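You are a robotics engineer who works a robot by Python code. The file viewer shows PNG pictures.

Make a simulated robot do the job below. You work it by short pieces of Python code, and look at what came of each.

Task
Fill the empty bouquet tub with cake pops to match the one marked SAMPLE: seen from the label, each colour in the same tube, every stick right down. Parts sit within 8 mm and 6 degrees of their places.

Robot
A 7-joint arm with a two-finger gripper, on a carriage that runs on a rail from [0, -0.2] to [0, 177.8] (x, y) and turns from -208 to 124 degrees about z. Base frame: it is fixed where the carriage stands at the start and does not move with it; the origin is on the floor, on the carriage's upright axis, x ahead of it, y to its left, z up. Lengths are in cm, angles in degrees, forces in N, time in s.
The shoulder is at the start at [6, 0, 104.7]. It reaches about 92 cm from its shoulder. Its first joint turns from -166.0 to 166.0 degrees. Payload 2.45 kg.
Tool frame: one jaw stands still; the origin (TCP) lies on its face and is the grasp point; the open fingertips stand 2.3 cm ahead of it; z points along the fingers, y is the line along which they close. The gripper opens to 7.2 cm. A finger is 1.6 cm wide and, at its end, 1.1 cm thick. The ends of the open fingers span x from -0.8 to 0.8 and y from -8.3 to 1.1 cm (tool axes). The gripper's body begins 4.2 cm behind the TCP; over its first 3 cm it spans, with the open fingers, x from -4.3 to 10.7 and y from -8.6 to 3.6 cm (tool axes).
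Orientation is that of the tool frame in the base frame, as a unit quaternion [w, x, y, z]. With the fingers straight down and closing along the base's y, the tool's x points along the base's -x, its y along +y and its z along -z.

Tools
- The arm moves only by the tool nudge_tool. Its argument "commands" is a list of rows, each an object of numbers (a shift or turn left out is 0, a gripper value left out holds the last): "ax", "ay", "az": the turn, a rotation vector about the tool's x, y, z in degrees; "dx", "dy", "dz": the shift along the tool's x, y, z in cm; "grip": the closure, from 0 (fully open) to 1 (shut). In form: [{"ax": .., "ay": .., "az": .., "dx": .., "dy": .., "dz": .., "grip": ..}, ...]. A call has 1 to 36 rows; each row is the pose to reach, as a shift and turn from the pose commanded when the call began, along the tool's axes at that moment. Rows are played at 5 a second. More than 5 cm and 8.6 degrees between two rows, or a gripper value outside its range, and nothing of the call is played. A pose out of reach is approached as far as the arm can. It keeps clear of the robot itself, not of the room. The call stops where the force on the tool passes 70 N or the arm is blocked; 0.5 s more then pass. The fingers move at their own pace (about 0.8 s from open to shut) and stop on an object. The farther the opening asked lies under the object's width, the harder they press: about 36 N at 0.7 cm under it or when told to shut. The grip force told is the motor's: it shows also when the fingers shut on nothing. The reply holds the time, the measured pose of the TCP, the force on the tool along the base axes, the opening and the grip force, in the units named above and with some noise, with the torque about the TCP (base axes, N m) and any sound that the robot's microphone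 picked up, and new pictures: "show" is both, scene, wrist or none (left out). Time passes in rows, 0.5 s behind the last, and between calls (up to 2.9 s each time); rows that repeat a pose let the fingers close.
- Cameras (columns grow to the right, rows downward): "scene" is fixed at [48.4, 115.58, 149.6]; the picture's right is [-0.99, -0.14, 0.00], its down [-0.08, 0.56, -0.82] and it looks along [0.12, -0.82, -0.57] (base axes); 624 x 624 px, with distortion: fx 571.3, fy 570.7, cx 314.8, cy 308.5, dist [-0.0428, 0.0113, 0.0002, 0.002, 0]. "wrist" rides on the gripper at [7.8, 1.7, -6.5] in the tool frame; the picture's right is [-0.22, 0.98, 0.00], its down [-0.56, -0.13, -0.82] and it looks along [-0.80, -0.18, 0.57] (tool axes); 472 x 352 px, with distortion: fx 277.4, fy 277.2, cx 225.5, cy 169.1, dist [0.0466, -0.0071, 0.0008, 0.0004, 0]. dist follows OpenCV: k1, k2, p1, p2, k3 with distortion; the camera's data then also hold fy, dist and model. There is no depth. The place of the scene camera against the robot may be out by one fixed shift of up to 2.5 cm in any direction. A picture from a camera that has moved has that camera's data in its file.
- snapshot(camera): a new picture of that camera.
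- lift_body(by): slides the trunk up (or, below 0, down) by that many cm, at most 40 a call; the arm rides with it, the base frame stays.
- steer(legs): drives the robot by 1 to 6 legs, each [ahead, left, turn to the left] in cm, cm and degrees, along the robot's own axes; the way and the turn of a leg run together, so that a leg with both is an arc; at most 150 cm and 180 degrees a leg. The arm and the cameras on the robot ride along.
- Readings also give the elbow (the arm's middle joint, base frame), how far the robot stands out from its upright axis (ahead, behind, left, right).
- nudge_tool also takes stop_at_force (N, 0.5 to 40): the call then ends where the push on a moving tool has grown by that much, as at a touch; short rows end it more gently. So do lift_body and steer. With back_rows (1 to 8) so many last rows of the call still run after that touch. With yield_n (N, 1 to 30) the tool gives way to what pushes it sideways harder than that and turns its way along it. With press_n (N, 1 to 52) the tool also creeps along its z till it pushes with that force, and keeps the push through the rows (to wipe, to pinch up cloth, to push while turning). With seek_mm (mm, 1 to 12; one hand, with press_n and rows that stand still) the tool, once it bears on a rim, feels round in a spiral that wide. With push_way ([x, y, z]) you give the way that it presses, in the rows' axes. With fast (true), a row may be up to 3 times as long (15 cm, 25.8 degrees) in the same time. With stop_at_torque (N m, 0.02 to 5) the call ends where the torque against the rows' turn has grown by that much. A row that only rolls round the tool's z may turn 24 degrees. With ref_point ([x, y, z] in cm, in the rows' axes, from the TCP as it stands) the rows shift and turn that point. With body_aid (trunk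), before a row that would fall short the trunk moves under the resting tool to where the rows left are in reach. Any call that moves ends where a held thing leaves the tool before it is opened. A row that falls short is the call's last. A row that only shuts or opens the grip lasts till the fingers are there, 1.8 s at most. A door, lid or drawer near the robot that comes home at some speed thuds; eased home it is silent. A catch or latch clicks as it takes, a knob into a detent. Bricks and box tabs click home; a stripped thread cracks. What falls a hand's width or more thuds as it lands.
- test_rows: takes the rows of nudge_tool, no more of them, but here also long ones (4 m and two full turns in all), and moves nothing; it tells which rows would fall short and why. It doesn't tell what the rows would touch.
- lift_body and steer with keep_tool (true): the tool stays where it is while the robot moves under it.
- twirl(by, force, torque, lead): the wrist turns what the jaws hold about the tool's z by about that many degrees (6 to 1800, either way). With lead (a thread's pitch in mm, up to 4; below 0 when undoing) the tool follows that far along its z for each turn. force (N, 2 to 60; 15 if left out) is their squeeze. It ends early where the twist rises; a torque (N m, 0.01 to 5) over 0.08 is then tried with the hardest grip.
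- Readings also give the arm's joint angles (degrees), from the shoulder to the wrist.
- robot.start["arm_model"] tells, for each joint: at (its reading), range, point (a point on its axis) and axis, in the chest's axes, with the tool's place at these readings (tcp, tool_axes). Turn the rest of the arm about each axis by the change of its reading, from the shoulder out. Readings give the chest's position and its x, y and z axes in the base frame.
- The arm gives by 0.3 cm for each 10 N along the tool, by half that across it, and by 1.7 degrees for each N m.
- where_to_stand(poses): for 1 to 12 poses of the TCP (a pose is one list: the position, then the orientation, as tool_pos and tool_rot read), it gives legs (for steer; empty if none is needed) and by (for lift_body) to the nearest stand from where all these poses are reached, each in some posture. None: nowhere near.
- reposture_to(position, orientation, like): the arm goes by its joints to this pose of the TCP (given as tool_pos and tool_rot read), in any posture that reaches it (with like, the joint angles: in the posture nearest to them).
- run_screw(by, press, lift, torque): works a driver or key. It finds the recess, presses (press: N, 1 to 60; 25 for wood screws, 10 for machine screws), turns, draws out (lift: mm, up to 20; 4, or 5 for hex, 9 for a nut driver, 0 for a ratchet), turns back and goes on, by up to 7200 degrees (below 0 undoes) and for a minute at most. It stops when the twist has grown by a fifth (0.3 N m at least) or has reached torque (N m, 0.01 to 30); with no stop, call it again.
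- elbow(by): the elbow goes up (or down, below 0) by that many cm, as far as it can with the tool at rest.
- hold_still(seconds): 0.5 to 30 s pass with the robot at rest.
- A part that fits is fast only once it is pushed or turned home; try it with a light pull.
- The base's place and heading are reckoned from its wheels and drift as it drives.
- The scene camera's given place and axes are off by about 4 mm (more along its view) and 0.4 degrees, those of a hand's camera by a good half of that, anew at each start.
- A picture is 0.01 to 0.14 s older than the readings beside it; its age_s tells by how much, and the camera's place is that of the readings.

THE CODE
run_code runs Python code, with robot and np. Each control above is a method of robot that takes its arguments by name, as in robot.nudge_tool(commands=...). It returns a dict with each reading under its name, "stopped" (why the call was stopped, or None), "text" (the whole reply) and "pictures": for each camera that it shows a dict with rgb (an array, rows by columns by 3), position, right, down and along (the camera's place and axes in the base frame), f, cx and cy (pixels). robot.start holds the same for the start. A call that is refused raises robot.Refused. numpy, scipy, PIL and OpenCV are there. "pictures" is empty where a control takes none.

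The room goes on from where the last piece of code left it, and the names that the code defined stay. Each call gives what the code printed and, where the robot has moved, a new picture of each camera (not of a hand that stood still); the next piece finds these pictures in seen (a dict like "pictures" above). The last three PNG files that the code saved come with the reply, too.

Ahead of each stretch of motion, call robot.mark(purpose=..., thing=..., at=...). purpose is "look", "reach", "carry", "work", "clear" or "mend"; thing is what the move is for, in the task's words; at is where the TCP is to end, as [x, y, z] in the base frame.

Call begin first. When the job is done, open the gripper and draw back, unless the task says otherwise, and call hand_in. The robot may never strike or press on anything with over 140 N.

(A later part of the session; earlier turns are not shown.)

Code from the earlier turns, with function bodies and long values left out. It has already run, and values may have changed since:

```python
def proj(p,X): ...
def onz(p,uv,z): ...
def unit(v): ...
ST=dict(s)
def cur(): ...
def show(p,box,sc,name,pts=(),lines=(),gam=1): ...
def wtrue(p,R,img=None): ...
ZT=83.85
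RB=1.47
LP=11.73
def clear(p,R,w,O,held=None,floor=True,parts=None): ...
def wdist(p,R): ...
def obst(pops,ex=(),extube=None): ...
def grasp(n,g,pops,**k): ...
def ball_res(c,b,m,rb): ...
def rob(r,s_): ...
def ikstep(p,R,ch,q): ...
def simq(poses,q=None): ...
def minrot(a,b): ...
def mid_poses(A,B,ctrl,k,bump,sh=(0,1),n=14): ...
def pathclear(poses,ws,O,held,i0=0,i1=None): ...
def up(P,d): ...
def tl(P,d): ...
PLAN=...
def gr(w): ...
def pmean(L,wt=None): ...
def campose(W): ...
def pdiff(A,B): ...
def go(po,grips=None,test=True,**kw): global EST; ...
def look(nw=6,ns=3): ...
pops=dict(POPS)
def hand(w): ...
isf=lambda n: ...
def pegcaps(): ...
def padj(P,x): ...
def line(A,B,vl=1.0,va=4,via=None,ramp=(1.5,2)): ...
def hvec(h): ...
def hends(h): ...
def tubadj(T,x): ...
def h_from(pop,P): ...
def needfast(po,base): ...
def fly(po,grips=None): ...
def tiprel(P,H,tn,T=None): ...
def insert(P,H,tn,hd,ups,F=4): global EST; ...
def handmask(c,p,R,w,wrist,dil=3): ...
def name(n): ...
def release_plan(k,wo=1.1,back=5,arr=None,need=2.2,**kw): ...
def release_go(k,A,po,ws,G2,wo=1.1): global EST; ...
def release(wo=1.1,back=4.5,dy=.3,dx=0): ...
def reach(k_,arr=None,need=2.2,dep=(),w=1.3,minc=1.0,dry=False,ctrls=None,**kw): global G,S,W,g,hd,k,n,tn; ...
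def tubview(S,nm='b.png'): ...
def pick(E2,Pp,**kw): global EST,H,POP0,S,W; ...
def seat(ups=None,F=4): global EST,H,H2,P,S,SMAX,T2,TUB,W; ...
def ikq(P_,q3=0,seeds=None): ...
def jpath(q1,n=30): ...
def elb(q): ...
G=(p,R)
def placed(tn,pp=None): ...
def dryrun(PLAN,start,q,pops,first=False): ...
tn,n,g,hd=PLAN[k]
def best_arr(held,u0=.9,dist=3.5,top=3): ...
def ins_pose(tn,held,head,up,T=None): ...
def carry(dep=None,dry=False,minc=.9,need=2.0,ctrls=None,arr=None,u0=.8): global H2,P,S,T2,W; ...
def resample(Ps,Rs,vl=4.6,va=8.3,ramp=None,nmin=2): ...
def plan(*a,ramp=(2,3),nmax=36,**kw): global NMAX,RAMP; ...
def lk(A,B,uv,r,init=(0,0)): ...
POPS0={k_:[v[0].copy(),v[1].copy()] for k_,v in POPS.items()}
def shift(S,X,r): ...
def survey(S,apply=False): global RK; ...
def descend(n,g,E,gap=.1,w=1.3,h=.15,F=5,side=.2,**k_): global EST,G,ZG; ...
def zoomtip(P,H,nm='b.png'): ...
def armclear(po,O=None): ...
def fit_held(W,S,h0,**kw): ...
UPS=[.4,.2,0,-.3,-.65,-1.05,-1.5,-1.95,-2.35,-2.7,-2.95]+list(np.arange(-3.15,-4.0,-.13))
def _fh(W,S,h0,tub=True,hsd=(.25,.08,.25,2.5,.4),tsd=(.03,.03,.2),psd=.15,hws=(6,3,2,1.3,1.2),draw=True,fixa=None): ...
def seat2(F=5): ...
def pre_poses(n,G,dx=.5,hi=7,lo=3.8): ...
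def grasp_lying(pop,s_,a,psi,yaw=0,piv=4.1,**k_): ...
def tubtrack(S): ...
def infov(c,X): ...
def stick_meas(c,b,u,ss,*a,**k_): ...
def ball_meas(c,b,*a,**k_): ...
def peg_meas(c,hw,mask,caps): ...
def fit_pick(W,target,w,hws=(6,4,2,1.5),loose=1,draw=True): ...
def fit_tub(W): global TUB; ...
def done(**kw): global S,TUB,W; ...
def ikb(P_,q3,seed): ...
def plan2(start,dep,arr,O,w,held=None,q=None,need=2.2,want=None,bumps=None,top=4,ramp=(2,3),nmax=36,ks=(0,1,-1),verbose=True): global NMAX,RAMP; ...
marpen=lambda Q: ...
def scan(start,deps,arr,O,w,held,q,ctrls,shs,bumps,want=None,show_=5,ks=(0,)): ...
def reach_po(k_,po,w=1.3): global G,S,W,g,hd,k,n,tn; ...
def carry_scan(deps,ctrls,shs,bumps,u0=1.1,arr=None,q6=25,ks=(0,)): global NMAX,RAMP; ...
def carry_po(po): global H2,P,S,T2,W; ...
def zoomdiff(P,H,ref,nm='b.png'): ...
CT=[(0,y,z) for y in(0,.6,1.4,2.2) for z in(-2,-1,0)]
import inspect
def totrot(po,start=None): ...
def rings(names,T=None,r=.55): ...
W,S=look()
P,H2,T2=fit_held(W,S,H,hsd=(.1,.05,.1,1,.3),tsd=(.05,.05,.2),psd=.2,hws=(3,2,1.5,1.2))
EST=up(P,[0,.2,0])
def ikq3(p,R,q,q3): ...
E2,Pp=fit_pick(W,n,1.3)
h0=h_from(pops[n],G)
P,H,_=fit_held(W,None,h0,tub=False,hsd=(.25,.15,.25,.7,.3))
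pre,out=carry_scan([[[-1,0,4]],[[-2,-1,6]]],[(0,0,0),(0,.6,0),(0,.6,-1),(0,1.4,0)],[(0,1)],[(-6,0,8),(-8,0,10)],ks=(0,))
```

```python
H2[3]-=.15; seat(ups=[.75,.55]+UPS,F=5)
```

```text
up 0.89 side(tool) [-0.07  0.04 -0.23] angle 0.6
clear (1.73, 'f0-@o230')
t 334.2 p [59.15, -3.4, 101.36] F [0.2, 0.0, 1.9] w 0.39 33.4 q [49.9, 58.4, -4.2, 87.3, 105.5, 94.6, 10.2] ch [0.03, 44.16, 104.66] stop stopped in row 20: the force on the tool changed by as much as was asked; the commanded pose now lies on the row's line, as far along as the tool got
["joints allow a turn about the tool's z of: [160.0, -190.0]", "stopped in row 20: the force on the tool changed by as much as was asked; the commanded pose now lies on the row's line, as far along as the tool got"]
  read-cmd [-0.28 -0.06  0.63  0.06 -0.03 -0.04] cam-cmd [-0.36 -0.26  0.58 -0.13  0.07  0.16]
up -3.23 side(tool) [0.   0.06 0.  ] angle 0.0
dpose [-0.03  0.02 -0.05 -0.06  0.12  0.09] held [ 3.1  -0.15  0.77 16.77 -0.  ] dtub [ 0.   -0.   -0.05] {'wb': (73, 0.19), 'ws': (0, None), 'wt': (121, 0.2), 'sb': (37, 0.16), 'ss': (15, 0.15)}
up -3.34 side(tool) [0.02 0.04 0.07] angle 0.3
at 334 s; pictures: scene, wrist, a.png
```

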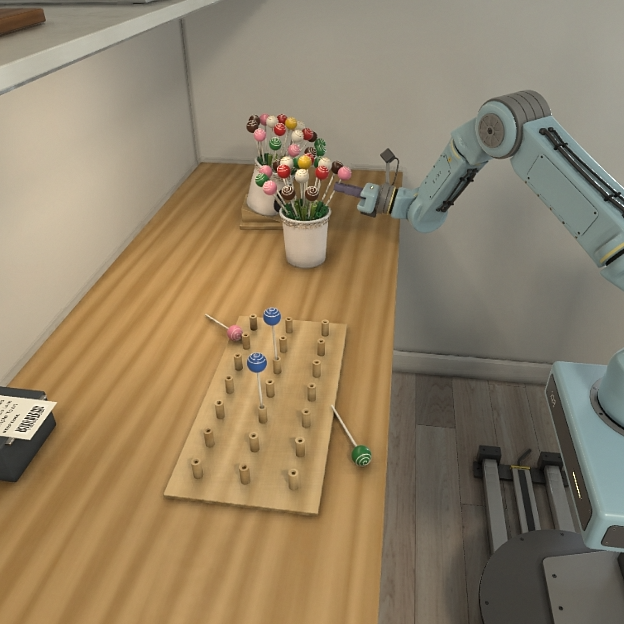

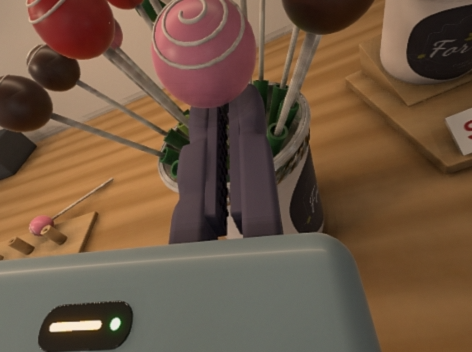

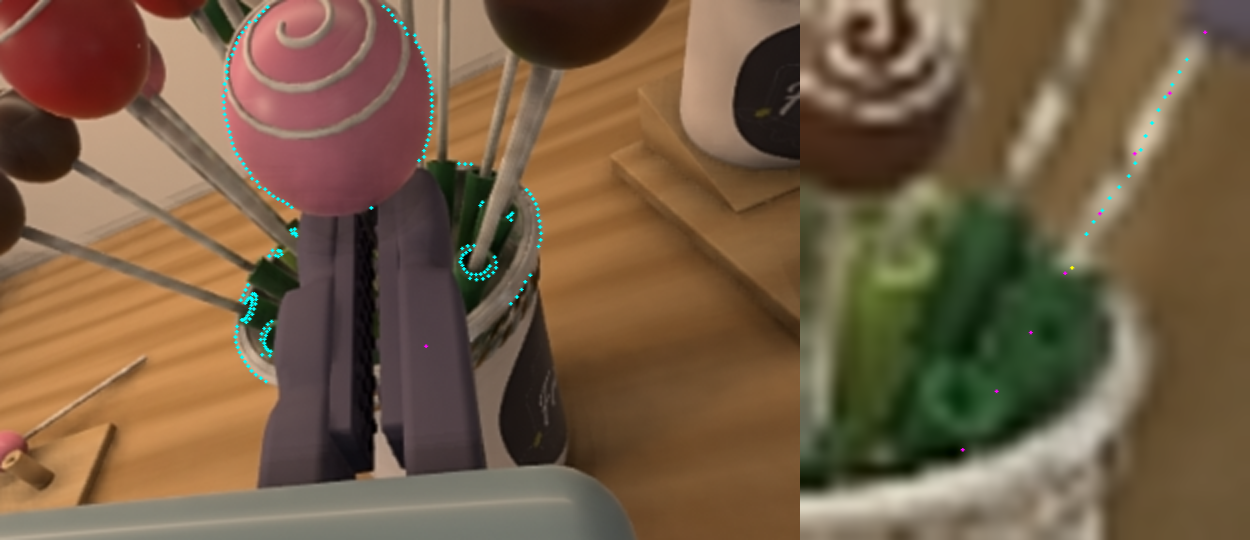

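```python
done(dx=0); print(ST['wrist_force'])
for gg in [(3.3,20,0),(3.3,15,0),(3.3,25,0),(3.8,20,0)]:
    p_,R_,zg_=grasp('pink1',gg,pops,h=0);G2=(p_,R_);held=hends(h_from(pops['pink1'],G2))
    print(gg,'zg %.2f'%zg_,p_,clear(*G2,1.3,obst(pops,['pink1']),floor=False),[clear(*P_,1.3,obst(pops)) for P_ in pre_poses('pink1',G2,dx=.3)],'ins',[clear(*ins_pose('o140',held,h_,-3.4),1.1,obst(pops)) for h_ in(0,-8)],round(wdist(p_,R_),1))
```

```text
release clear (2.09, 'f0-@o230')
t 336.3 p [54.89, -3.28, 100.35] F [-0.1, -0.3, 0.2] w 1.08 0.0 q [53.3, 57.3, -4.0, 93.5, 100.3, 100.9, 4.5] ch [0.04, 44.16, 104.67] stop None
["joints allow a turn about the tool's z of: [170.0, -180.0]"]
  read-cmd [ 0.23  0.14 -0.06  0.23 -0.27 -0.11] cam-cmd [ 0.19  0.08 -0.26  0.01 -0.03 -0.04]
rack 7 [ 0.02 -0.08] 0.43
blue1 [ 0.24 -0.16] 0.05; blue2 [ 0.03 -0.24] 0.05; pink1 [ 0.2  -0.08] 0.14; green2 [0.01 0.  ] 0.02
tub (array([-0.11,  0.27]), 0.016773412004113197) sample (array([-0.04,  0.42]), 0.2581760883331299)
tub [-0.11  0.27] 0.016773412004113197 [67.7  -1.21 99.21]
fit_tub [ 0.01  0.08 -0.1  -0.05  0.09  0.03 -0.   -0.   -0.07] 162 0.21 [67.7  -1.21 99.21] -2.31
[-0.1, -0.3, 0.2]
(3.3, 20, 0) zg 1.46 [78.26 30.93 86.98] (1.99, 'm2-peg20') [(1.65, 'cam-blue1'), (1.24, 'f0-pink1')] ins [(2.0, 'm0-@o110_s'), (1.77, 'm0-@o110_s')] 70.8
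(3.3, 15, 0) zg 1.40 [78.35 30.84 86.93] (2.06, 'm2-peg20') [(3.05, 'cam-blue1'), (1.45, 'f0-pink1')] ins [(2.0, 'm0-@o110_s'), (1.77, 'm0-@o110_s')] 72.2
(3.3, 25, 0) zg 1.52 [78.16 31.03 87.  ] (1.9, 'm2-peg20') [(0.52, 'cam-blue1'), (0.85, 'cam-blue1')] ins [(1.99, 'm0-@o110_s'), (1.76, 'm0-@o110_s')] 69.4
(3.8, 20, 0) zg 1.55 [78.61 30.61 86.98] (2.19, 'm2-peg20') [(1.87, 'cam-blue1'), (1.55, 'f0-pink1')] ins [(1.97, 'm0-@o110_s'), (1.73, 'm0-@o110_s')] 71.2
at 336 s; pictures: scene, wrist
```

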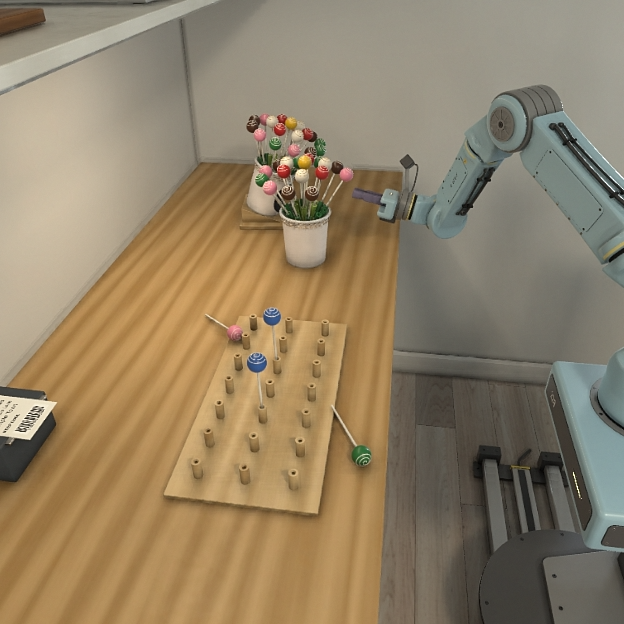

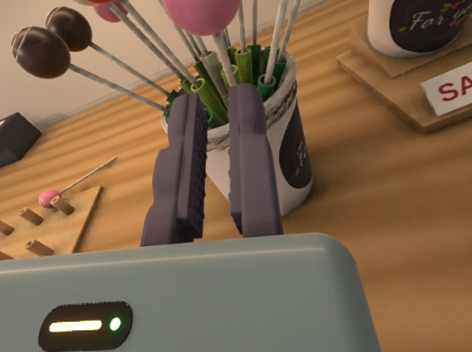

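```python
for gg in [(3.5,17,0),(3.5,17,8),(3.5,17,-8),(3.5,20,-8),(3.5,20,8)]:
    p_,R_,zg_=grasp('pink1',gg,pops,h=0);G2=(p_,R_)
    print(gg,'zg %.2f'%zg_,clear(*G2,1.3,obst(pops,['pink1']),floor=False),[clear(*tl(G2,[0,0,-z]),1.3,obst(pops,['pink1'])) for z in(3.8,5.5,7)],round(wdist(p_,R_),1))
PLAN[17]=('o140','pink1',(3.5,17,0),0)
p_,R_,zg_=grasp('pink1',PLAN[17][2],pops);G2=(p_,R_)
arr=[up(tl(G2,[0,0,-7.5]),[0,-2,1]),tl(G2,[.1,0,-3.8])]
out=scan(EST,[[up(EST,[-2.5,3,1])]],arr,obst(pops),1.3,None,None,CT,[(0,1)],[(-6,5,8),(-8,7,6),(-6,8,10),(-10,8,8)],want=lambda Q:max(0,18-Q[:,5].min())*.3,ks=(0,),show_=12)
for o in out: Q,e=simq(o[8]);print(totrot(o[8]),Q[:,5].min().round(),armclear(o[8]),pathclear(o[8][2:],[1.3]*len(o[8][2:]),obst(pops),None,0,-3))
```

```text
(3.5, 17, 0) zg 1.46 (2.11, 'm2-peg20') [(2.0, 'cam-blue1'), (2.14, 'cam-blue1'), (2.84, 'cam-blue1')] 71.8
(3.5, 17, 8) zg 1.68 (1.82, 'm2-peg20') [(1.53, 'cam-blue1'), (1.8, 'cam-blue1'), (2.65, 'cam-blue1')] 70.3
(3.5, 17, -8) zg 1.40 (2.35, 'm2-peg20') [(2.72, 'cam-blue1'), (2.86, 'cam-blue1'), (3.5, 'cam-blue1')] 73.2
(3.5, 20, -8) zg 1.40 (2.3, 'm2-peg20') [(2.42, 'cam-blue1'), (2.27, 'cam-blue1'), (2.74, 'cam-blue1')] 72.4
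(3.5, 20, 8) zg 1.72 (1.77, 'm2-peg20') [(1.06, 'cam-blue1'), (0.94, 'cam-blue1'), (1.7, 'cam-blue1')] 69.5
26.3 [1, (0, 2.2, -1), (0, 1), (-10, 8, 8), 36, 13, array([  3.,  70., -22.,  39.,  -5.,  79.,   5.])] 24 (2.43, 'f0-@o200', 0)
26.3 [1, (0, 2.2, -1), (0, 1), (-6, 8, 10), 36, 10, array([  3.,  70., -21.,  39.,  -5.,  79.,   5.])] 24 (2.43, 'f0-@o200', 0)
26.4 [1, (0, 2.2, -1), (0, 1), (-6, 5, 8), 36, 10, array([  3.,  70., -23.,  39.,  -4.,  79.,   5.])] 24 (2.43, 'f0-@o200', 0)
26.5 [1, (0, 2.2, -1), (0, 1), (-8, 7, 6), 36, 12, array([  2.,  71., -23.,  39.,  -3.,  79.,   4.])] 24 (2.43, 'f0-@o200', 0)
26.6 [1, (0, 2.2, 0), (0, 1), (-10, 8, 8), 36, 13, array([  2.,  71., -25.,  39.,  -1.,  79.,   4.])] 24 (2.43, 'f0-@o200', 0)
26.6 [1, (0, 2.2, 0), (0, 1), (-6, 8, 10), 36, 10, array([  2.,  71., -25.,  39.,  -2.,  79.,   4.])] 24 (2.42, 'f0-@o200', 0)
26.7 [1, (0, 1.4, 0), (0, 1), (-6, 8, 10), 36, 12, array([  2.,  71., -26.,  39.,   0.,  79.,   3.])] 24 (2.42, 'f0-@o200', 0)
26.8 [1, (0, 2.2, 0), (0, 1), (-6, 5, 8), 36, 10, array([  2.,  71., -26.,  39.,  -0.,  79.,   3.])] 24 (2.43, 'f0-@o200', 0)
26.8 [1, (0, 2.2, 0), (0, 1), (-8, 7, 6), 36, 12, array([  1.,  71., -27.,  39.,   0.,  79.,   3.])] 24 (2.43, 'f0-@o200', 0)
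26.8 [1, (0, 1.4, 0), (0, 1), (-10, 8, 8), 33, 15, array([  1.,  71., -27.,  39.,   1.,  79.,   3.])] 24 (2.42, 'f0-@o200', 0)
26.9 [1, (0, 1.4, 0), (0, 1), (-6, 5, 8), 36, 12, array([  1.,  71., -28.,  39.,   2.,  80.,   2.])] 24 (2.42, 'f0-@o200', 0)
26.9 [1, (0, 1.4, -2), (0, 1), (-6, 8, 10), 36, 11, array([  4.,  70., -18.,  39.,  -8.,  78.,   6.])] 25 (2.42, 'f0-@o200', 0)
(169, np.float64(8.3), 60, np.float64(3.6)) 65.0 (8.2, 'blue1') (5.45, 'cam-blue1', 18)
(169, np.float64(8.3), 59, np.float64(3.5)) 69.0 (8.2, 'blue1') (5.73, 'f0-@o200', 0)
(169, np.float64(8.3), 55, np.float64(3.4)) 70.0 (8.2, 'blue1') (5.28, 'f0-@o200', 0)
(169, np.float64(8.3), 56, np.float64(3.4)) 66.0 (8.2, 'blue1') (5.35, 'cam-blue1', 18)
(168, np.float64(8.2), 60, np.float64(3.6)) 65.0 (8.1, 'blue1') (5.38, 'cam-blue1', 18)
(168, np.float64(8.2), 59, np.float64(3.5)) 69.0 (8.1, 'blue1') (5.74, 'cam-blue1', 18)
(167, np.float64(8.2), 59, np.float64(3.6)) 59.0 (8.1, 'blue1') (5.52, 'cam-blue1', 18)
(168, np.float64(8.2), 55, np.float64(3.3)) 70.0 (8.1, 'blue1') (5.49, 'f0-@o200', 0)
(168, np.float64(8.2), 56, np.float64(3.4)) 67.0 (8.1, 'blue1') (5.29, 'cam-blue1', 18)
(167, np.float64(8.2), 60, np.float64(3.6)) 56.0 (8.1, 'blue1') (5.13, 'cam-blue1', 18)
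(167, np.float64(8.2), 55, np.float64(3.4)) 61.0 (8.0, 'blue1') (5.46, 'cam-blue1', 18)
(176, np.float64(8.2), 59, np.float64(3.8)) 58.0 (8.3, 'blue1') (5.48, 'f0-@o200', 0)
at 336 s; pictures: none, as the robot has not moved
```

```python
print([clear(*P_,1.3,obst(pops,['pink1'])) for P_ in out[2][8][-5:]])
reach_po(17,out[2][8]); E2,Pp=fit_pick(W,n,1.3)
```

```text
[(7.54, 'cam-blue1'), (5.8, 'cam-blue1'), (3.46, 'cam-blue1'), (2.01, 'cam-blue1'), (1.89, 'cam-blue1')]
t 341.6 p [77.96, 31.2, 91.1] F [0.0, 0.3, 0.4] w 1.27 0.0 q [2.8, 70.2, -22.2, 39.3, -3.9, 78.9, 4.8] ch [0.04, 44.16, 104.67] stop None
["joints allow a turn about the tool's z of: [190.0, -190.0]"]
  read-cmd [-0.06  0.05  0.24  0.08  0.1  -0.21] cam-cmd [ 0.07  0.08  0.13  0.01  0.   -0.1 ]
dpose [-0.14  0.02 -0.19 -0.    0.01 -0.  ] pegs 18 0.19
pink1 [ 0.05 -0.03  0.01  0.06 -0.01 -0.  ] n 35 10 med 0.16 0.09
at 342 s; pictures: scene, wrist, a.png
```

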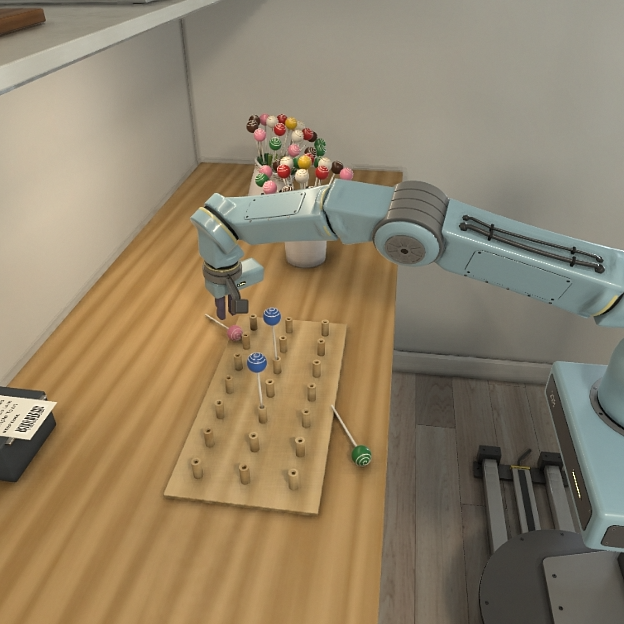

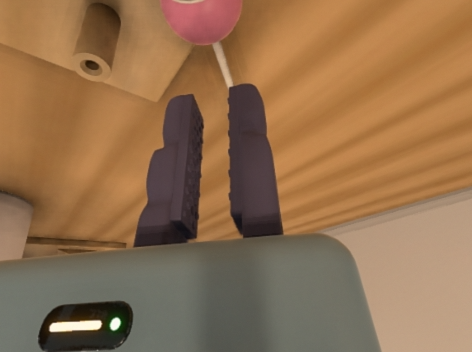

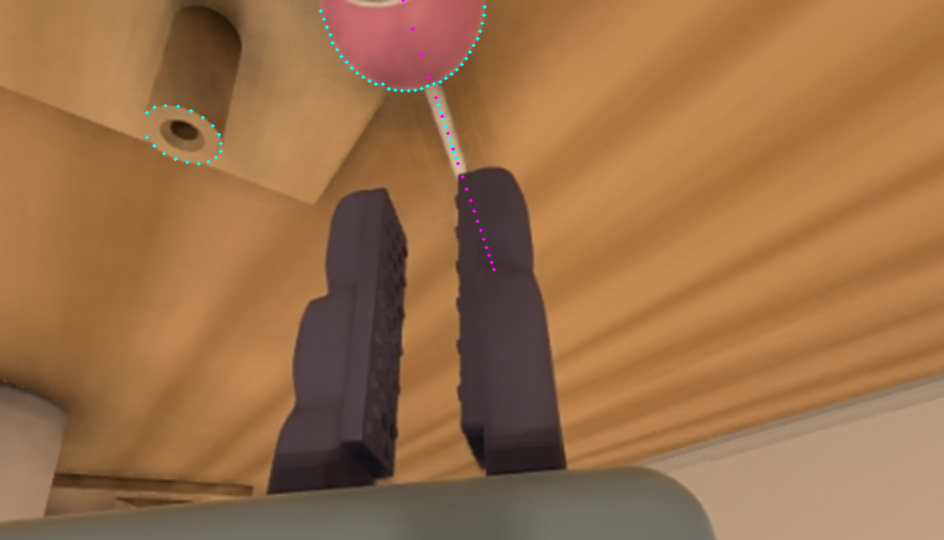

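```python
pick(E2,Pp,gap=.05,h=0.05); print(n in pops, ST['gripper_width'], ST['wrist_force'])
if n not in pops:
    pre,out=carry_scan([[[.3,-2.5,3.5]],[[-1,-3,4]]],[(0,1,0),(0,1.8,0),(0,1.8,-1),(0,2.6,0)],[(0,1),(.1,1)],[(-4,0,8),(-7,2,8)],ks=(0,))
    for o in out: po=pre+o[8];Q,e=simq(po);print(totrot(po),Q[:,5].min().round(),armclear(po),pathclear(po,[.42]*len(po),obst(pops),None,0,-4),pathclear(po[3:],[.42]*len(po[3:]),obst(pops),hends(H),0,-4),max(wdist(*P_) for P_ in po).round(1))
```

```text
zg 1.50 d [ 0.31  0.18 -3.86] others (1.9, 'cam-blue1') own (0.04, 'f1-pink1_s')
t 344.4 p [78.52, 30.59, 87.26] F [-0.4, 0.7, -0.2] w 0.38 32.9 q [4.0, 74.8, -21.6, 35.3, -3.3, 77.7, 5.2] ch [0.04, 44.16, 104.67] stop None
["joints allow a turn about the tool's z of: [180.0, -190.0]"]
  read-cmd [0.18 0.05 0.26 0.12 0.01 0.1 ] cam-cmd [ 0.26 -0.08  0.2   0.05 -0.09  0.2 ]
h0 [ 3.35 -0.16  0.48 17.    0.  ]
dpose [ 0.  0.  0. -0.  0.  0.] held [ 3.41 -0.14  0.48 17.    0.  ] dtub [0. 0. 0.] {'wb': (71, 0.26), 'ws': (0, None)}
False 0.38 [-0.4, 0.7, -0.2]
arr [-0.4   0.47  0.79] [(2.23, 'held-tub'), (2.82, 'held-@o110'), (2.77, 'held-@o110'), (2.73, 'held-@o110')] end (1.83, 'f0-@i155')
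21.2 [1, (0, 1, 0), (0, 1), (-7, 2, 8), 29, 14, array([ 56.,  48.,  11., 100., 101.,  80., -22.])] 20 (2.08, 'held-@o110', 12)
21.3 [1, (0, 1.8, -1), (0, 1), (-7, 2, 8), 29, 12, array([ 50.,  47.,   2., 100., 102.,  86., -21.])] 21 (2.63, 'held-@o110', 16)
21.3 [1, (0, 1.8, -1), (0, 1), (-7, 2, 8), 34, 11, array([ 49.,  47.,   1., 100., 102.,  86., -21.])] 21 (2.68, 'held-@o110', 17)
21.3 [1, (0, 1, 0), (0, 1), (-4, 0, 8), 29, 12, array([ 57.,  48.,  12., 100., 101.,  79., -22.])] 20 (-0.75, 'held-@o110', 12)
21.4 [1, (0, 1.8, -1), (0, 1), (-4, 0, 8), 29, 10, array([ 51.,  47.,   3., 100., 102.,  85., -21.])] 21 (0.29, 'held-@o110', 11)
21.4 [1, (0, 2.6, 0), (0, 1), (-7, 2, 8), 34, 9, array([ 50.,  47.,   3., 100., 102.,  85., -21.])] 21 (1.87, 'held-@o110', 14)
(139, np.float64(8.3), 50, np.float64(4.0)) 52.0 (5.5, 'blue1') (1.1, 'm0-floor', 0) (2.08, 'held-@o110', 11) 72.4
(141, np.float64(7.9), 50, np.float64(3.9)) 69.0 (5.5, 'blue1') (1.1, 'm0-floor', 0) (2.67, 'held-@o110', 15) 72.4
(141, np.float64(8.0), 50, np.float64(4.2)) 69.0 (5.5, 'blue1') (1.1, 'm0-floor', 0) (2.77, 'held-@o110', 15) 71.9
(139, np.float64(8.3), 47, np.float64(3.9)) 56.0 (5.5, 'blue1') (1.1, 'm0-floor', 0) (-0.75, 'held-@o110', 11) 72.5
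(141, np.float64(7.9), 48, np.float64(3.8)) 73.0 (5.5, 'blue1') (1.1, 'm0-floor', 0) (0.29, 'held-@o110', 10) 72.5
(145, np.float64(8.2), 50, np.float64(3.9)) 74.0 (5.5, 'blue1') (1.1, 'm0-floor', 0) (1.87, 'held-@o110', 13) 71.9
at 344 s; pictures: scene, wrist, a.png
```

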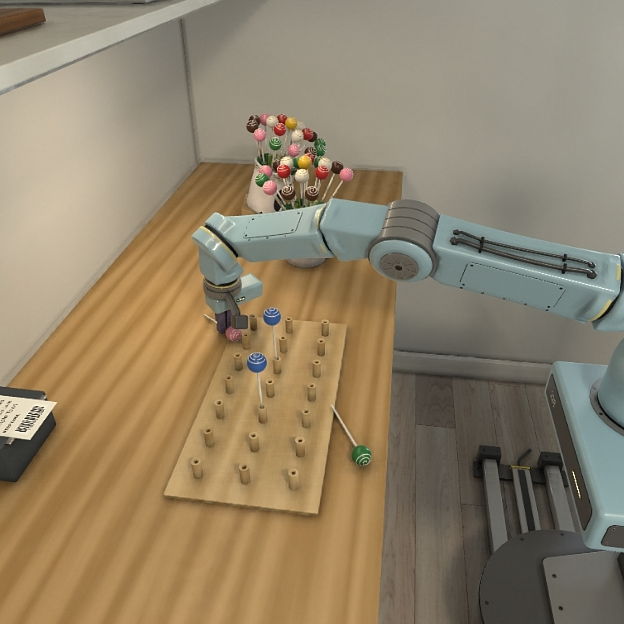

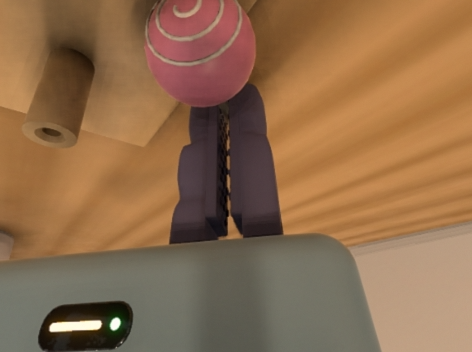

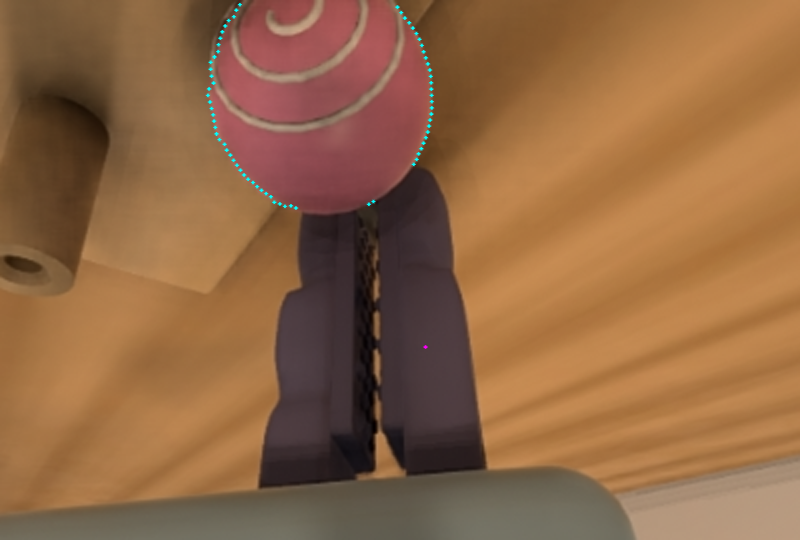

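```python
print([clear(*P_,.42,obst(pops),floor=False) for P_ in (pre+out[2][8])[:5]])
carry_po(pre+out[2][8]); zoomtip(P,H2)
```

```text
[(3.02, 'm2-peg20'), (2.58, 'cam-blue1'), (2.96, 'cam-blue1'), (5.33, 'cam-blue1'), (7.71, 'm0-peg20')]
t 346.8 p [65.52, 22.6, 105.06] F [-0.3, 0.6, 1.2] w 0.02 28.6 q [21.1, 41.3, -11.3, 77.7, 24.2, 69.7, -1.7] ch [-0.11, 44.03, 104.66] stop stopped in row 10: the held thing left the tool; the commanded pose is now the measured one
["joints allow a turn about the tool's z of: [230.0, -220.0]", 'heard: thud', 'stopped in row 10: the held thing left the tool; the commanded pose is now the measured one']
  read-cmd [  6.21  17.73  -0.1  -66.52  39.93  58.78] cam-cmd [  6.44  17.97  -0.24 -66.73  40.15  58.93]
dpose [ 0.02  0.02 -0.03 -0.   -0.   -0.  ] held [ 3.36 -0.12  0.54 16.66  0.  ] dtub [ 0. -0. -0.] {'wb': (16, 0.43), 'ws': (0, None), 'wt': (0, None), 'sb': (9, 0.47), 'ss': (4, 0.04)}
up 5.32 side(tool) [8.37 9.53 8.96] angle 37.2
at 349 s; pictures: scene, wrist, a.png, b.png
```

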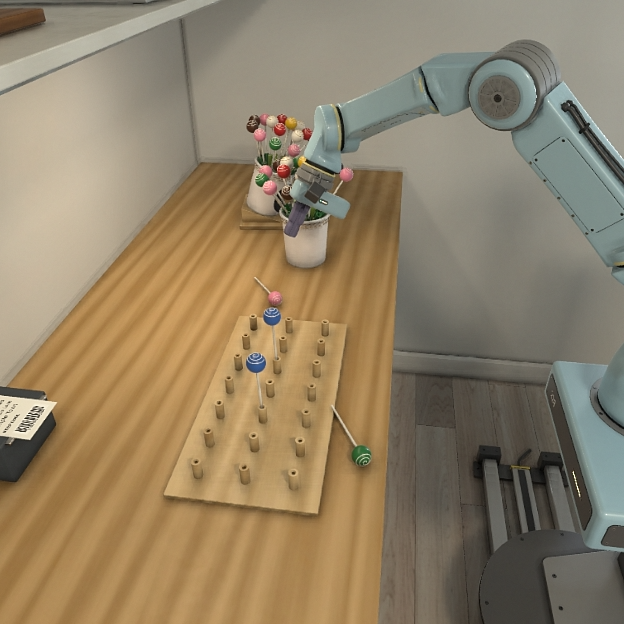

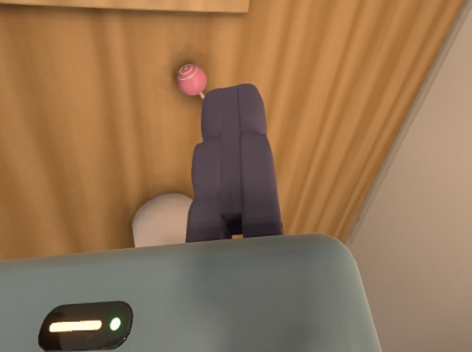

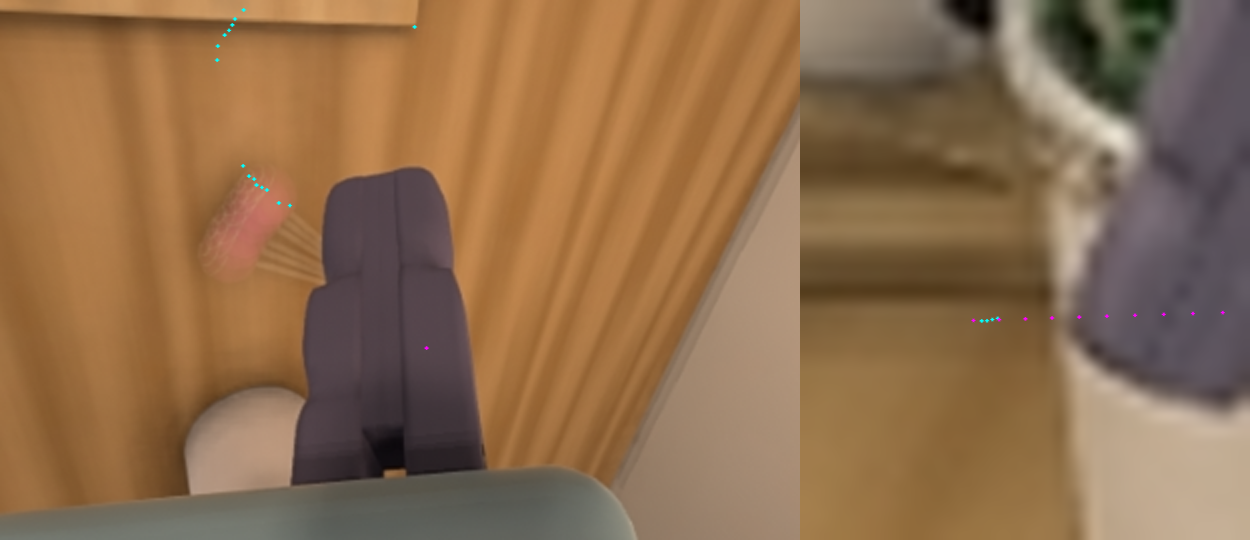

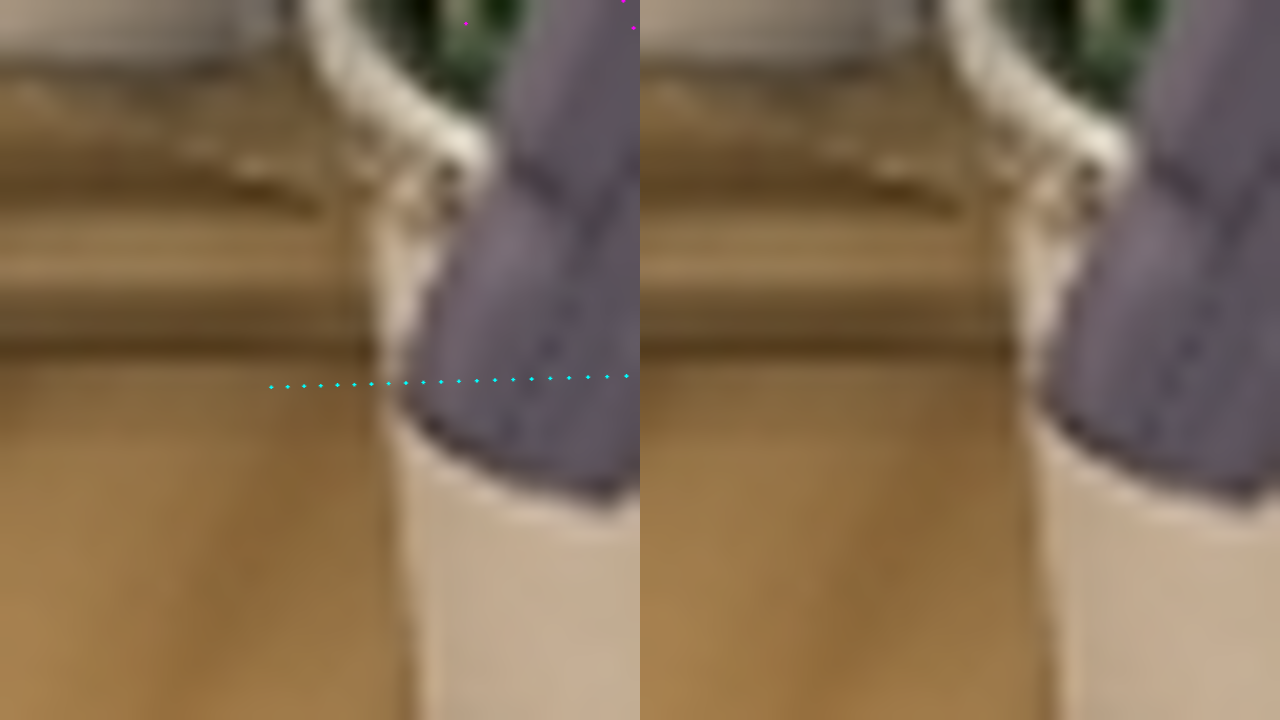

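```python
for i in range(3):
    s_=robot.snapshot(camera='scene')['pictures']['scene'];im=s_['rgb'].astype(float)[280:312,255:300];m=(im[...,0]>150)&(im[...,2]>100)&(im[...,0]>1.25*im[...,1]);print(np.argwhere(m).mean(0)[::-1]+[255,280],m.sum())
W,S=look(4,4)
show(S,(225,255,325,345),10,'a.png',[]);show(W,(120,20,300,160),5,'b.png',[]);survey(S,False)
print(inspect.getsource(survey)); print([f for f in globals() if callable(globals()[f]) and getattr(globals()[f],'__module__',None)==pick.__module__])
```

```text
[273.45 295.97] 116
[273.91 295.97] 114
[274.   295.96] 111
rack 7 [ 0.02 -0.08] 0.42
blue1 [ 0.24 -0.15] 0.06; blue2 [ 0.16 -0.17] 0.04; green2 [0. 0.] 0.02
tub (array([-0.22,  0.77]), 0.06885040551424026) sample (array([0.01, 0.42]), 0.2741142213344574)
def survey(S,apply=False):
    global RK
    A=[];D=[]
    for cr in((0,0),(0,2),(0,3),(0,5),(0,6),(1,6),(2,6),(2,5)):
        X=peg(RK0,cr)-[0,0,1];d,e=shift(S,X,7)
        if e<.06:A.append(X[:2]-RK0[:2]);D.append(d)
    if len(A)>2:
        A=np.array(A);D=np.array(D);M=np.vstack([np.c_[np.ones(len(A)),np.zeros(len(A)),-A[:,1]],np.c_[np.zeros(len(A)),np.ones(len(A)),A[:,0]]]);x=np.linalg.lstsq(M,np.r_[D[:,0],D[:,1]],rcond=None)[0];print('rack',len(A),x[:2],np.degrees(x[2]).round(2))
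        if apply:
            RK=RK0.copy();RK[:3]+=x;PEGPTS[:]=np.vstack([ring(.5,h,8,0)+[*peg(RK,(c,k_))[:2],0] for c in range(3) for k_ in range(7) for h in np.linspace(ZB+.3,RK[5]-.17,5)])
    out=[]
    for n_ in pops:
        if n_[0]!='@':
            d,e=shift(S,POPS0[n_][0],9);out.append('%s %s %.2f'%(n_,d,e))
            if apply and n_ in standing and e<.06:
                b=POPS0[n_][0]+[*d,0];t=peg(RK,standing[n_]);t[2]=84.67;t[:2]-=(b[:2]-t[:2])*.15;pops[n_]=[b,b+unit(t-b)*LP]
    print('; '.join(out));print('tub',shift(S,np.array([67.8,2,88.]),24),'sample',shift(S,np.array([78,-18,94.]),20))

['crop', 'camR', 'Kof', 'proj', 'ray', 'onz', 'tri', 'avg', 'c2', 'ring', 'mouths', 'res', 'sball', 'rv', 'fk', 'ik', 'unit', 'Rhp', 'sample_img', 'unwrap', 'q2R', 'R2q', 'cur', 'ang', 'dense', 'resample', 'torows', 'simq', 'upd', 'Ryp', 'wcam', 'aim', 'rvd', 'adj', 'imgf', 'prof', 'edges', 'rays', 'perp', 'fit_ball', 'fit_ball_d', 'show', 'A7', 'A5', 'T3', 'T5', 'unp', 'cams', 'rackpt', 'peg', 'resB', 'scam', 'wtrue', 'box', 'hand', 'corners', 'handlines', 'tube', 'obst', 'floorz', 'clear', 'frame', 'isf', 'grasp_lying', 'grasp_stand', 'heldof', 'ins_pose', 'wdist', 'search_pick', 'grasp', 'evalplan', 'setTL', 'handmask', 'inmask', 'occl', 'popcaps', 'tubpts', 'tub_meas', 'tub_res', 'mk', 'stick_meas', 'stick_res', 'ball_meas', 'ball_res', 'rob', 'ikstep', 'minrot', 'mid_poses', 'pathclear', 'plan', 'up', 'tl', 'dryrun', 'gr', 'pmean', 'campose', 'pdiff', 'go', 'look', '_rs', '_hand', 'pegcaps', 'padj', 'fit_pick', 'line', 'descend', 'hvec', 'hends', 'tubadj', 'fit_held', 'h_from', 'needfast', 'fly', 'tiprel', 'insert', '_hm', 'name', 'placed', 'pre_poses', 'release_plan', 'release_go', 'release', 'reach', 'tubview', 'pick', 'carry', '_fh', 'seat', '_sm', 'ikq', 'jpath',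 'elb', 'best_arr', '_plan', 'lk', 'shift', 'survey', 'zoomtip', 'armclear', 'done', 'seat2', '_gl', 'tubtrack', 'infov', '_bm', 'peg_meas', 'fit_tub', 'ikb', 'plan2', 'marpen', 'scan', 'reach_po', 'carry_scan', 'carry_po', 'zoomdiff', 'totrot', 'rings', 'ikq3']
at 349 s; pictures: a.png, b.png
```

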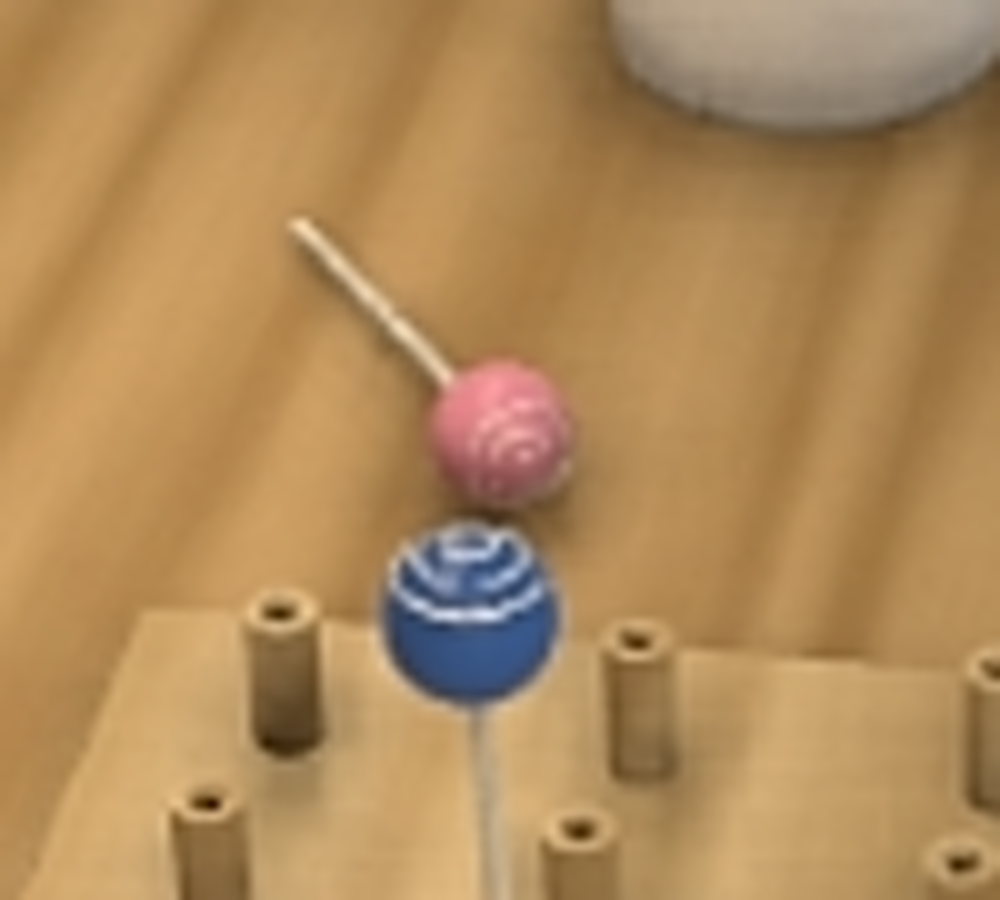

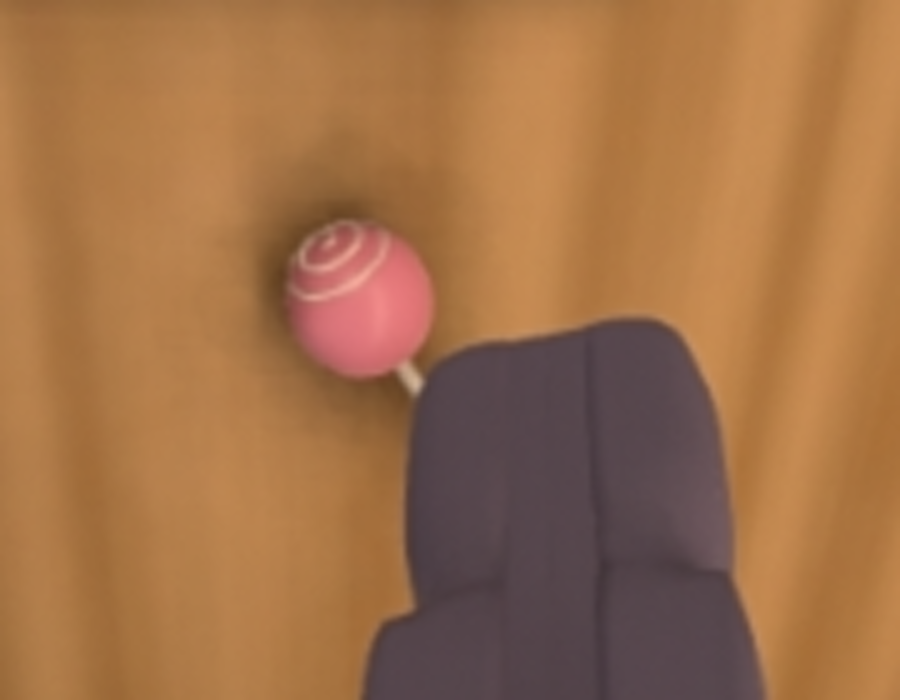

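```python
EST=pmean([cur(),campose(W)]); W['est']=EST
ub=np.array([225+502/10-.5,255+431/10-.5]);ut=np.array([225+294/10-.5,255+222/10-.5])
b=onz(S,ub,ZT+RB);t=onz(S,ut,ZT+.2);b=np.ravel(b);t=np.ravel(t);print(b,t,np.linalg.norm(b-t))
c=wtrue(*EST,W);print(proj(c,b),np.array([120+360/5-.5,20+298/5-.5]),onz(c,np.array([120+360/5-.5,20+298/5-.5]),ZT+RB))
pops['pink1']=[b,b+unit(t-b)*LP];POPS0['pink1']=[x.copy() for x in pops['pink1']]
for gg in [(3.4,20,0),(3.4,15,0),(3.4,25,0)]:
    p_,R_,zg_=grasp('pink1',gg,pops,h=0);G2=(p_,R_);held=hends(h_from(pops['pink1'],G2))
    print(gg,'zg %.2f'%zg_,p_,clear(*G2,1.3,obst(pops,['pink1']),floor=False),[clear(*P_,1.3,obst(pops,['pink1'])) for P_ in pre_poses('pink1',G2,dx=.3)],round(wdist(p_,R_),1),armclear([EST,G2]))
```

```text
[70.98 18.57 85.32] [77.81  8.96 84.05] 11.854721904386833
[[191.37  79.67]] [191.5  79.1] [70.99 18.62 85.32]
(3.4, 20, 0) zg 1.40 [73.15 16.37 86.32] (3.12, 'cam-peg10') [(4.95, 'body-@o110'), (3.66, 'f0-floor')] 69.0 (5.1, '@o80')
(3.4, 15, 0) zg 1.40 [73.22 16.28 86.34] (2.94, 'wr-@o80') [(3.91, 'wr-@o80'), (3.15, 'wr-@o80')] 70.4 (3.9, '@o80')
(3.4, 25, 0) zg 1.40 [73.08 16.47 86.29] (1.92, 'cam-peg10') [(6.09, 'body-@o110'), (3.5, 'f0-floor')] 67.7 (6.4, '@o80')
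at 349 s; pictures: none, as the robot has not moved
```

```python
PLAN[17]=('o140','pink1',(3.4,23,0),0)
p_,R_,zg_=grasp('pink1',PLAN[17][2],pops);G2=(p_,R_)
arr=pre_poses('pink1',G2,dx=.3)
out=scan(EST,[[]],arr,obst(pops),1.3,None,None,[(0,0,0)],[(0,1),(0,.8)],[(0,0,0),(0,1.5,0),(0,3,0)],ks=(0,),show_=6)
for o in out: Q,e=simq(o[8]);print(totrot(o[8]),Q[:,5].min().round(),armclear(o[8]),[clear(*P_,1.3,obst(pops,['pink1']),floor=False)[0] for P_ in o[8]])
print(clear(*EST,0.1,obst(pops)), [ (k_,v[1].round(1).tolist()) for k_,v in hand(1.3).items()])
```

```text
10.9 [0, (0, 0, 0), (0, 1), (0, 3, 0), 54, 6, array([  7.,  64., -28.,  60.,   6.,  54.,  10.])] 8 (3.77, 'm0-pink1', 5)
10.9 [0, (0, 0, 0), (0, 1), (0, 1.5, 0), 54, 5, array([  7.,  64., -28.,  60.,   6.,  54.,  10.])] 8 (3.83, 'm0-pink1', 5)
10.9 [0, (0, 0, 0), (0, 1), (0, 0, 0), 54, 5, array([  7.,  64., -28.,  60.,   6.,  54.,  10.])] 8 (3.87, 'f0-pink1', 5)
11.9 [0, (0, 0, 0), (0, 0.8), (0, 3, 0), 54, 6, array([  7.,  64., -27.,  60.,   6.,  54.,  11.])] 9 (3.73, 'f0-pink1', 6)
11.9 [0, (0, 0, 0), (0, 0.8), (0, 1.5, 0), 54, 6, array([  7.,  64., -28.,  60.,   6.,  54.,  11.])] 9 (3.7, 'f0-pink1', 6)
11.9 [0, (0, 0, 0), (0, 0.8), (0, 0, 0), 54, 5, array([  7.,  64., -28.,  60.,   6.,  54.,  10.])] 9 (3.71, 'f0-pink1', 6)
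(41, np.float64(7.6), 18, np.float64(3.7)) 54.0 (7.4, '@o80') [8.37, 9.02, 9.46, 8.54, 7.16, 5.87, 5.36, 5.18]
(41, np.float64(7.6), 18, np.float64(3.3)) 54.0 (7.4, '@o80') [8.04, 8.02, 8.06, 7.33, 6.42, 5.71, 5.36, 5.18]
(41, np.float64(7.6), 17, np.float64(2.9)) 54.0 (7.4, '@o80') [7.71, 7.04, 6.68, 6.04, 5.46, 5.53, 5.35, 5.18]
(41, np.float64(7.5), 19, np.float64(4.1)) 54.0 (7.4, '@o80') [8.35, 9.01, 9.63, 9.39, 7.31, 6.27, 5.92, 5.36, 5.18]
(41, np.float64(7.3), 18, np.float64(3.9)) 54.0 (7.4, '@o80') [8.08, 8.18, 8.35, 8.06, 7.44, 6.86, 5.8, 5.35, 5.18]
(41, np.float64(7.2), 17, np.float64(3.7)) 54.0 (7.4, '@o80') [7.82, 7.36, 7.1, 6.75, 6.13, 5.81, 5.62, 5.34, 5.18]
(8.07, 'motor-@o110') [('f0', [0.8, 0.5, 0.3]), ('f1', [0.8, 0.6, 1.0]), ('f2', [1.0, 0.7, 1.9]), ('m0', [0.8, 0.5, 0.3]), ('m1', [0.8, 0.6, 1.0]), ('m2', [1.0, 0.7, 1.9]), ('body', [2.1, 4.9, 2.0]), ('motor', [1.2, 2.0, 2.4]), ('ft', [3.4, 3.4, 2.2]), ('wr', [4.5, 4.5, 5.2]), ('brk', [2.5, 1.2, 1.2]), ('cam', [1.6, 1.4, 1.4]), ('m3', [1.1, 0.9, 1.0])]
at 349 s; pictures: none, as the robot has not moved
```

```python
k=17;tn,n,g,hd=PLAN[k];p,R,zg=grasp(n,g,pops);G=(p,R)
robot.mark(purpose='mend',thing='pink cake pop that fell',at=p.round(1).tolist());po=out[1][8];fly(po,[gr(1.3)]*len(po));W,S=look()
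E2,Pp=fit_pick(W,n,1.3,loose=2)
```

```text
t 350.6 p [72.33, 17.9, 90.07] F [-0.8, 0.0, -0.4] w 1.27 0.0 q [7.3, 63.6, -27.6, 60.3, 5.7, 54.6, 10.2] ch [-0.16, 44.14, 104.64] stop None
["joints allow a turn about the tool's z of: [190.0, -210.0]"]
  read-cmd [0.05 0.3  0.09 0.28 0.28 0.13] cam-cmd [0.03 0.24 0.03 0.03 0.34 0.39]
dpose [-0.03 -0.05 -0.27 -0.01 -0.01  0.  ] pegs 0 None
pink1 [ 0.08  0.11  0.02 -0.06  0.02  0.  ] n 43 7 med 0.13 0.08
at 351 s; pictures: scene, wrist, a.png
```

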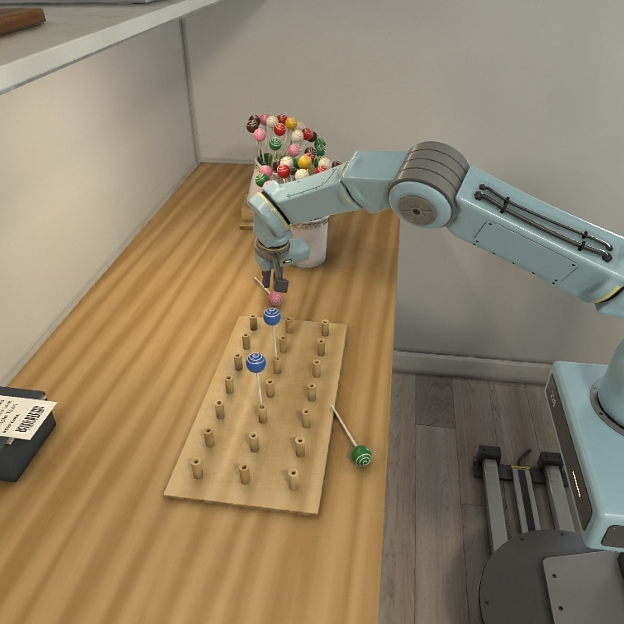

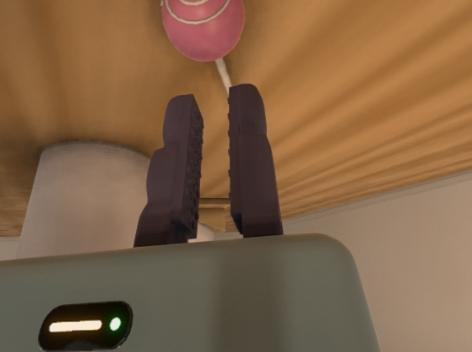

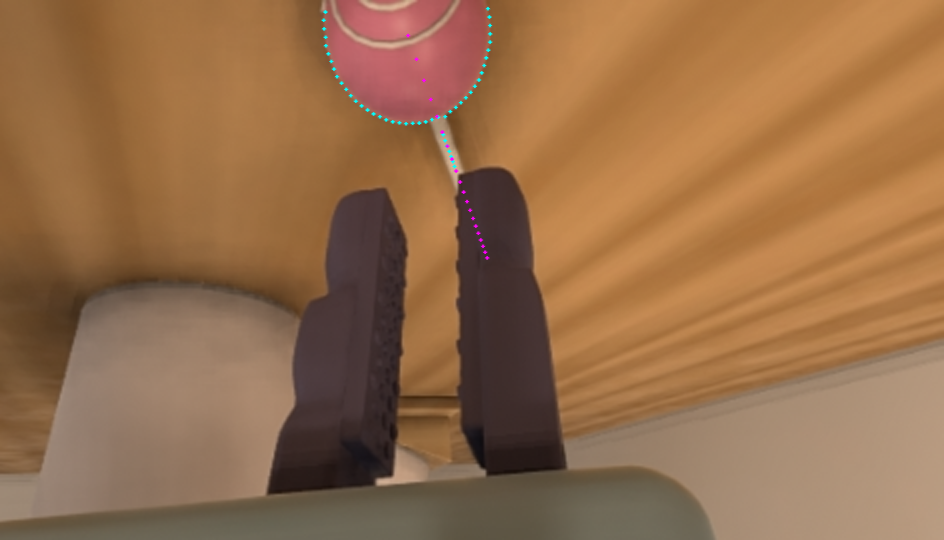

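```python
src=inspect.getsource(descend).replace("purpose='reach'","purpose=PURP");PURP='mend';exec(src)
pick(E2,Pp,gap=.05,h=0.0);PURP='reach'; print(n in pops, ST['gripper_width'], ST['wrist_force'],ST['chest position'],ST['robot x, y, heading'])
```

```text
zg 1.40 d [ 0.45  0.22 -3.73] others (2.41, 'cam-peg10') own (0.04, 'f1-pink1_s')
t 353.2 p [72.96, 16.44, 86.37] F [-0.1, -0.6, 0.7] w 0.42 32.7 q [9.2, 68.3, -27.1, 56.0, 6.4, 53.9, 11.4] ch [-0.17, 44.14, 104.64] stop None
["joints allow a turn about the tool's z of: [190.0, -210.0]"]
  read-cmd [0.   0.07 0.06 0.13 0.34 0.17] cam-cmd [-0.05  0.11  0.17  0.03  0.32  0.19]
h0 [ 3.13 -0.16  0.07 23.    0.  ]
dpose [ 0.  0.  0.  0. -0.  0.] held [ 3.15 -0.12 -0.01 23.    0.  ] dtub [0. 0. 0.] {'wb': (87, 0.3), 'ws': (0, None)}
False 0.42 [-0.1, -0.6, 0.7] [-0.17, 44.14, 104.64] [0.26, 44.1, 0.3]
at 353 s; pictures: scene, wrist, a.png
```

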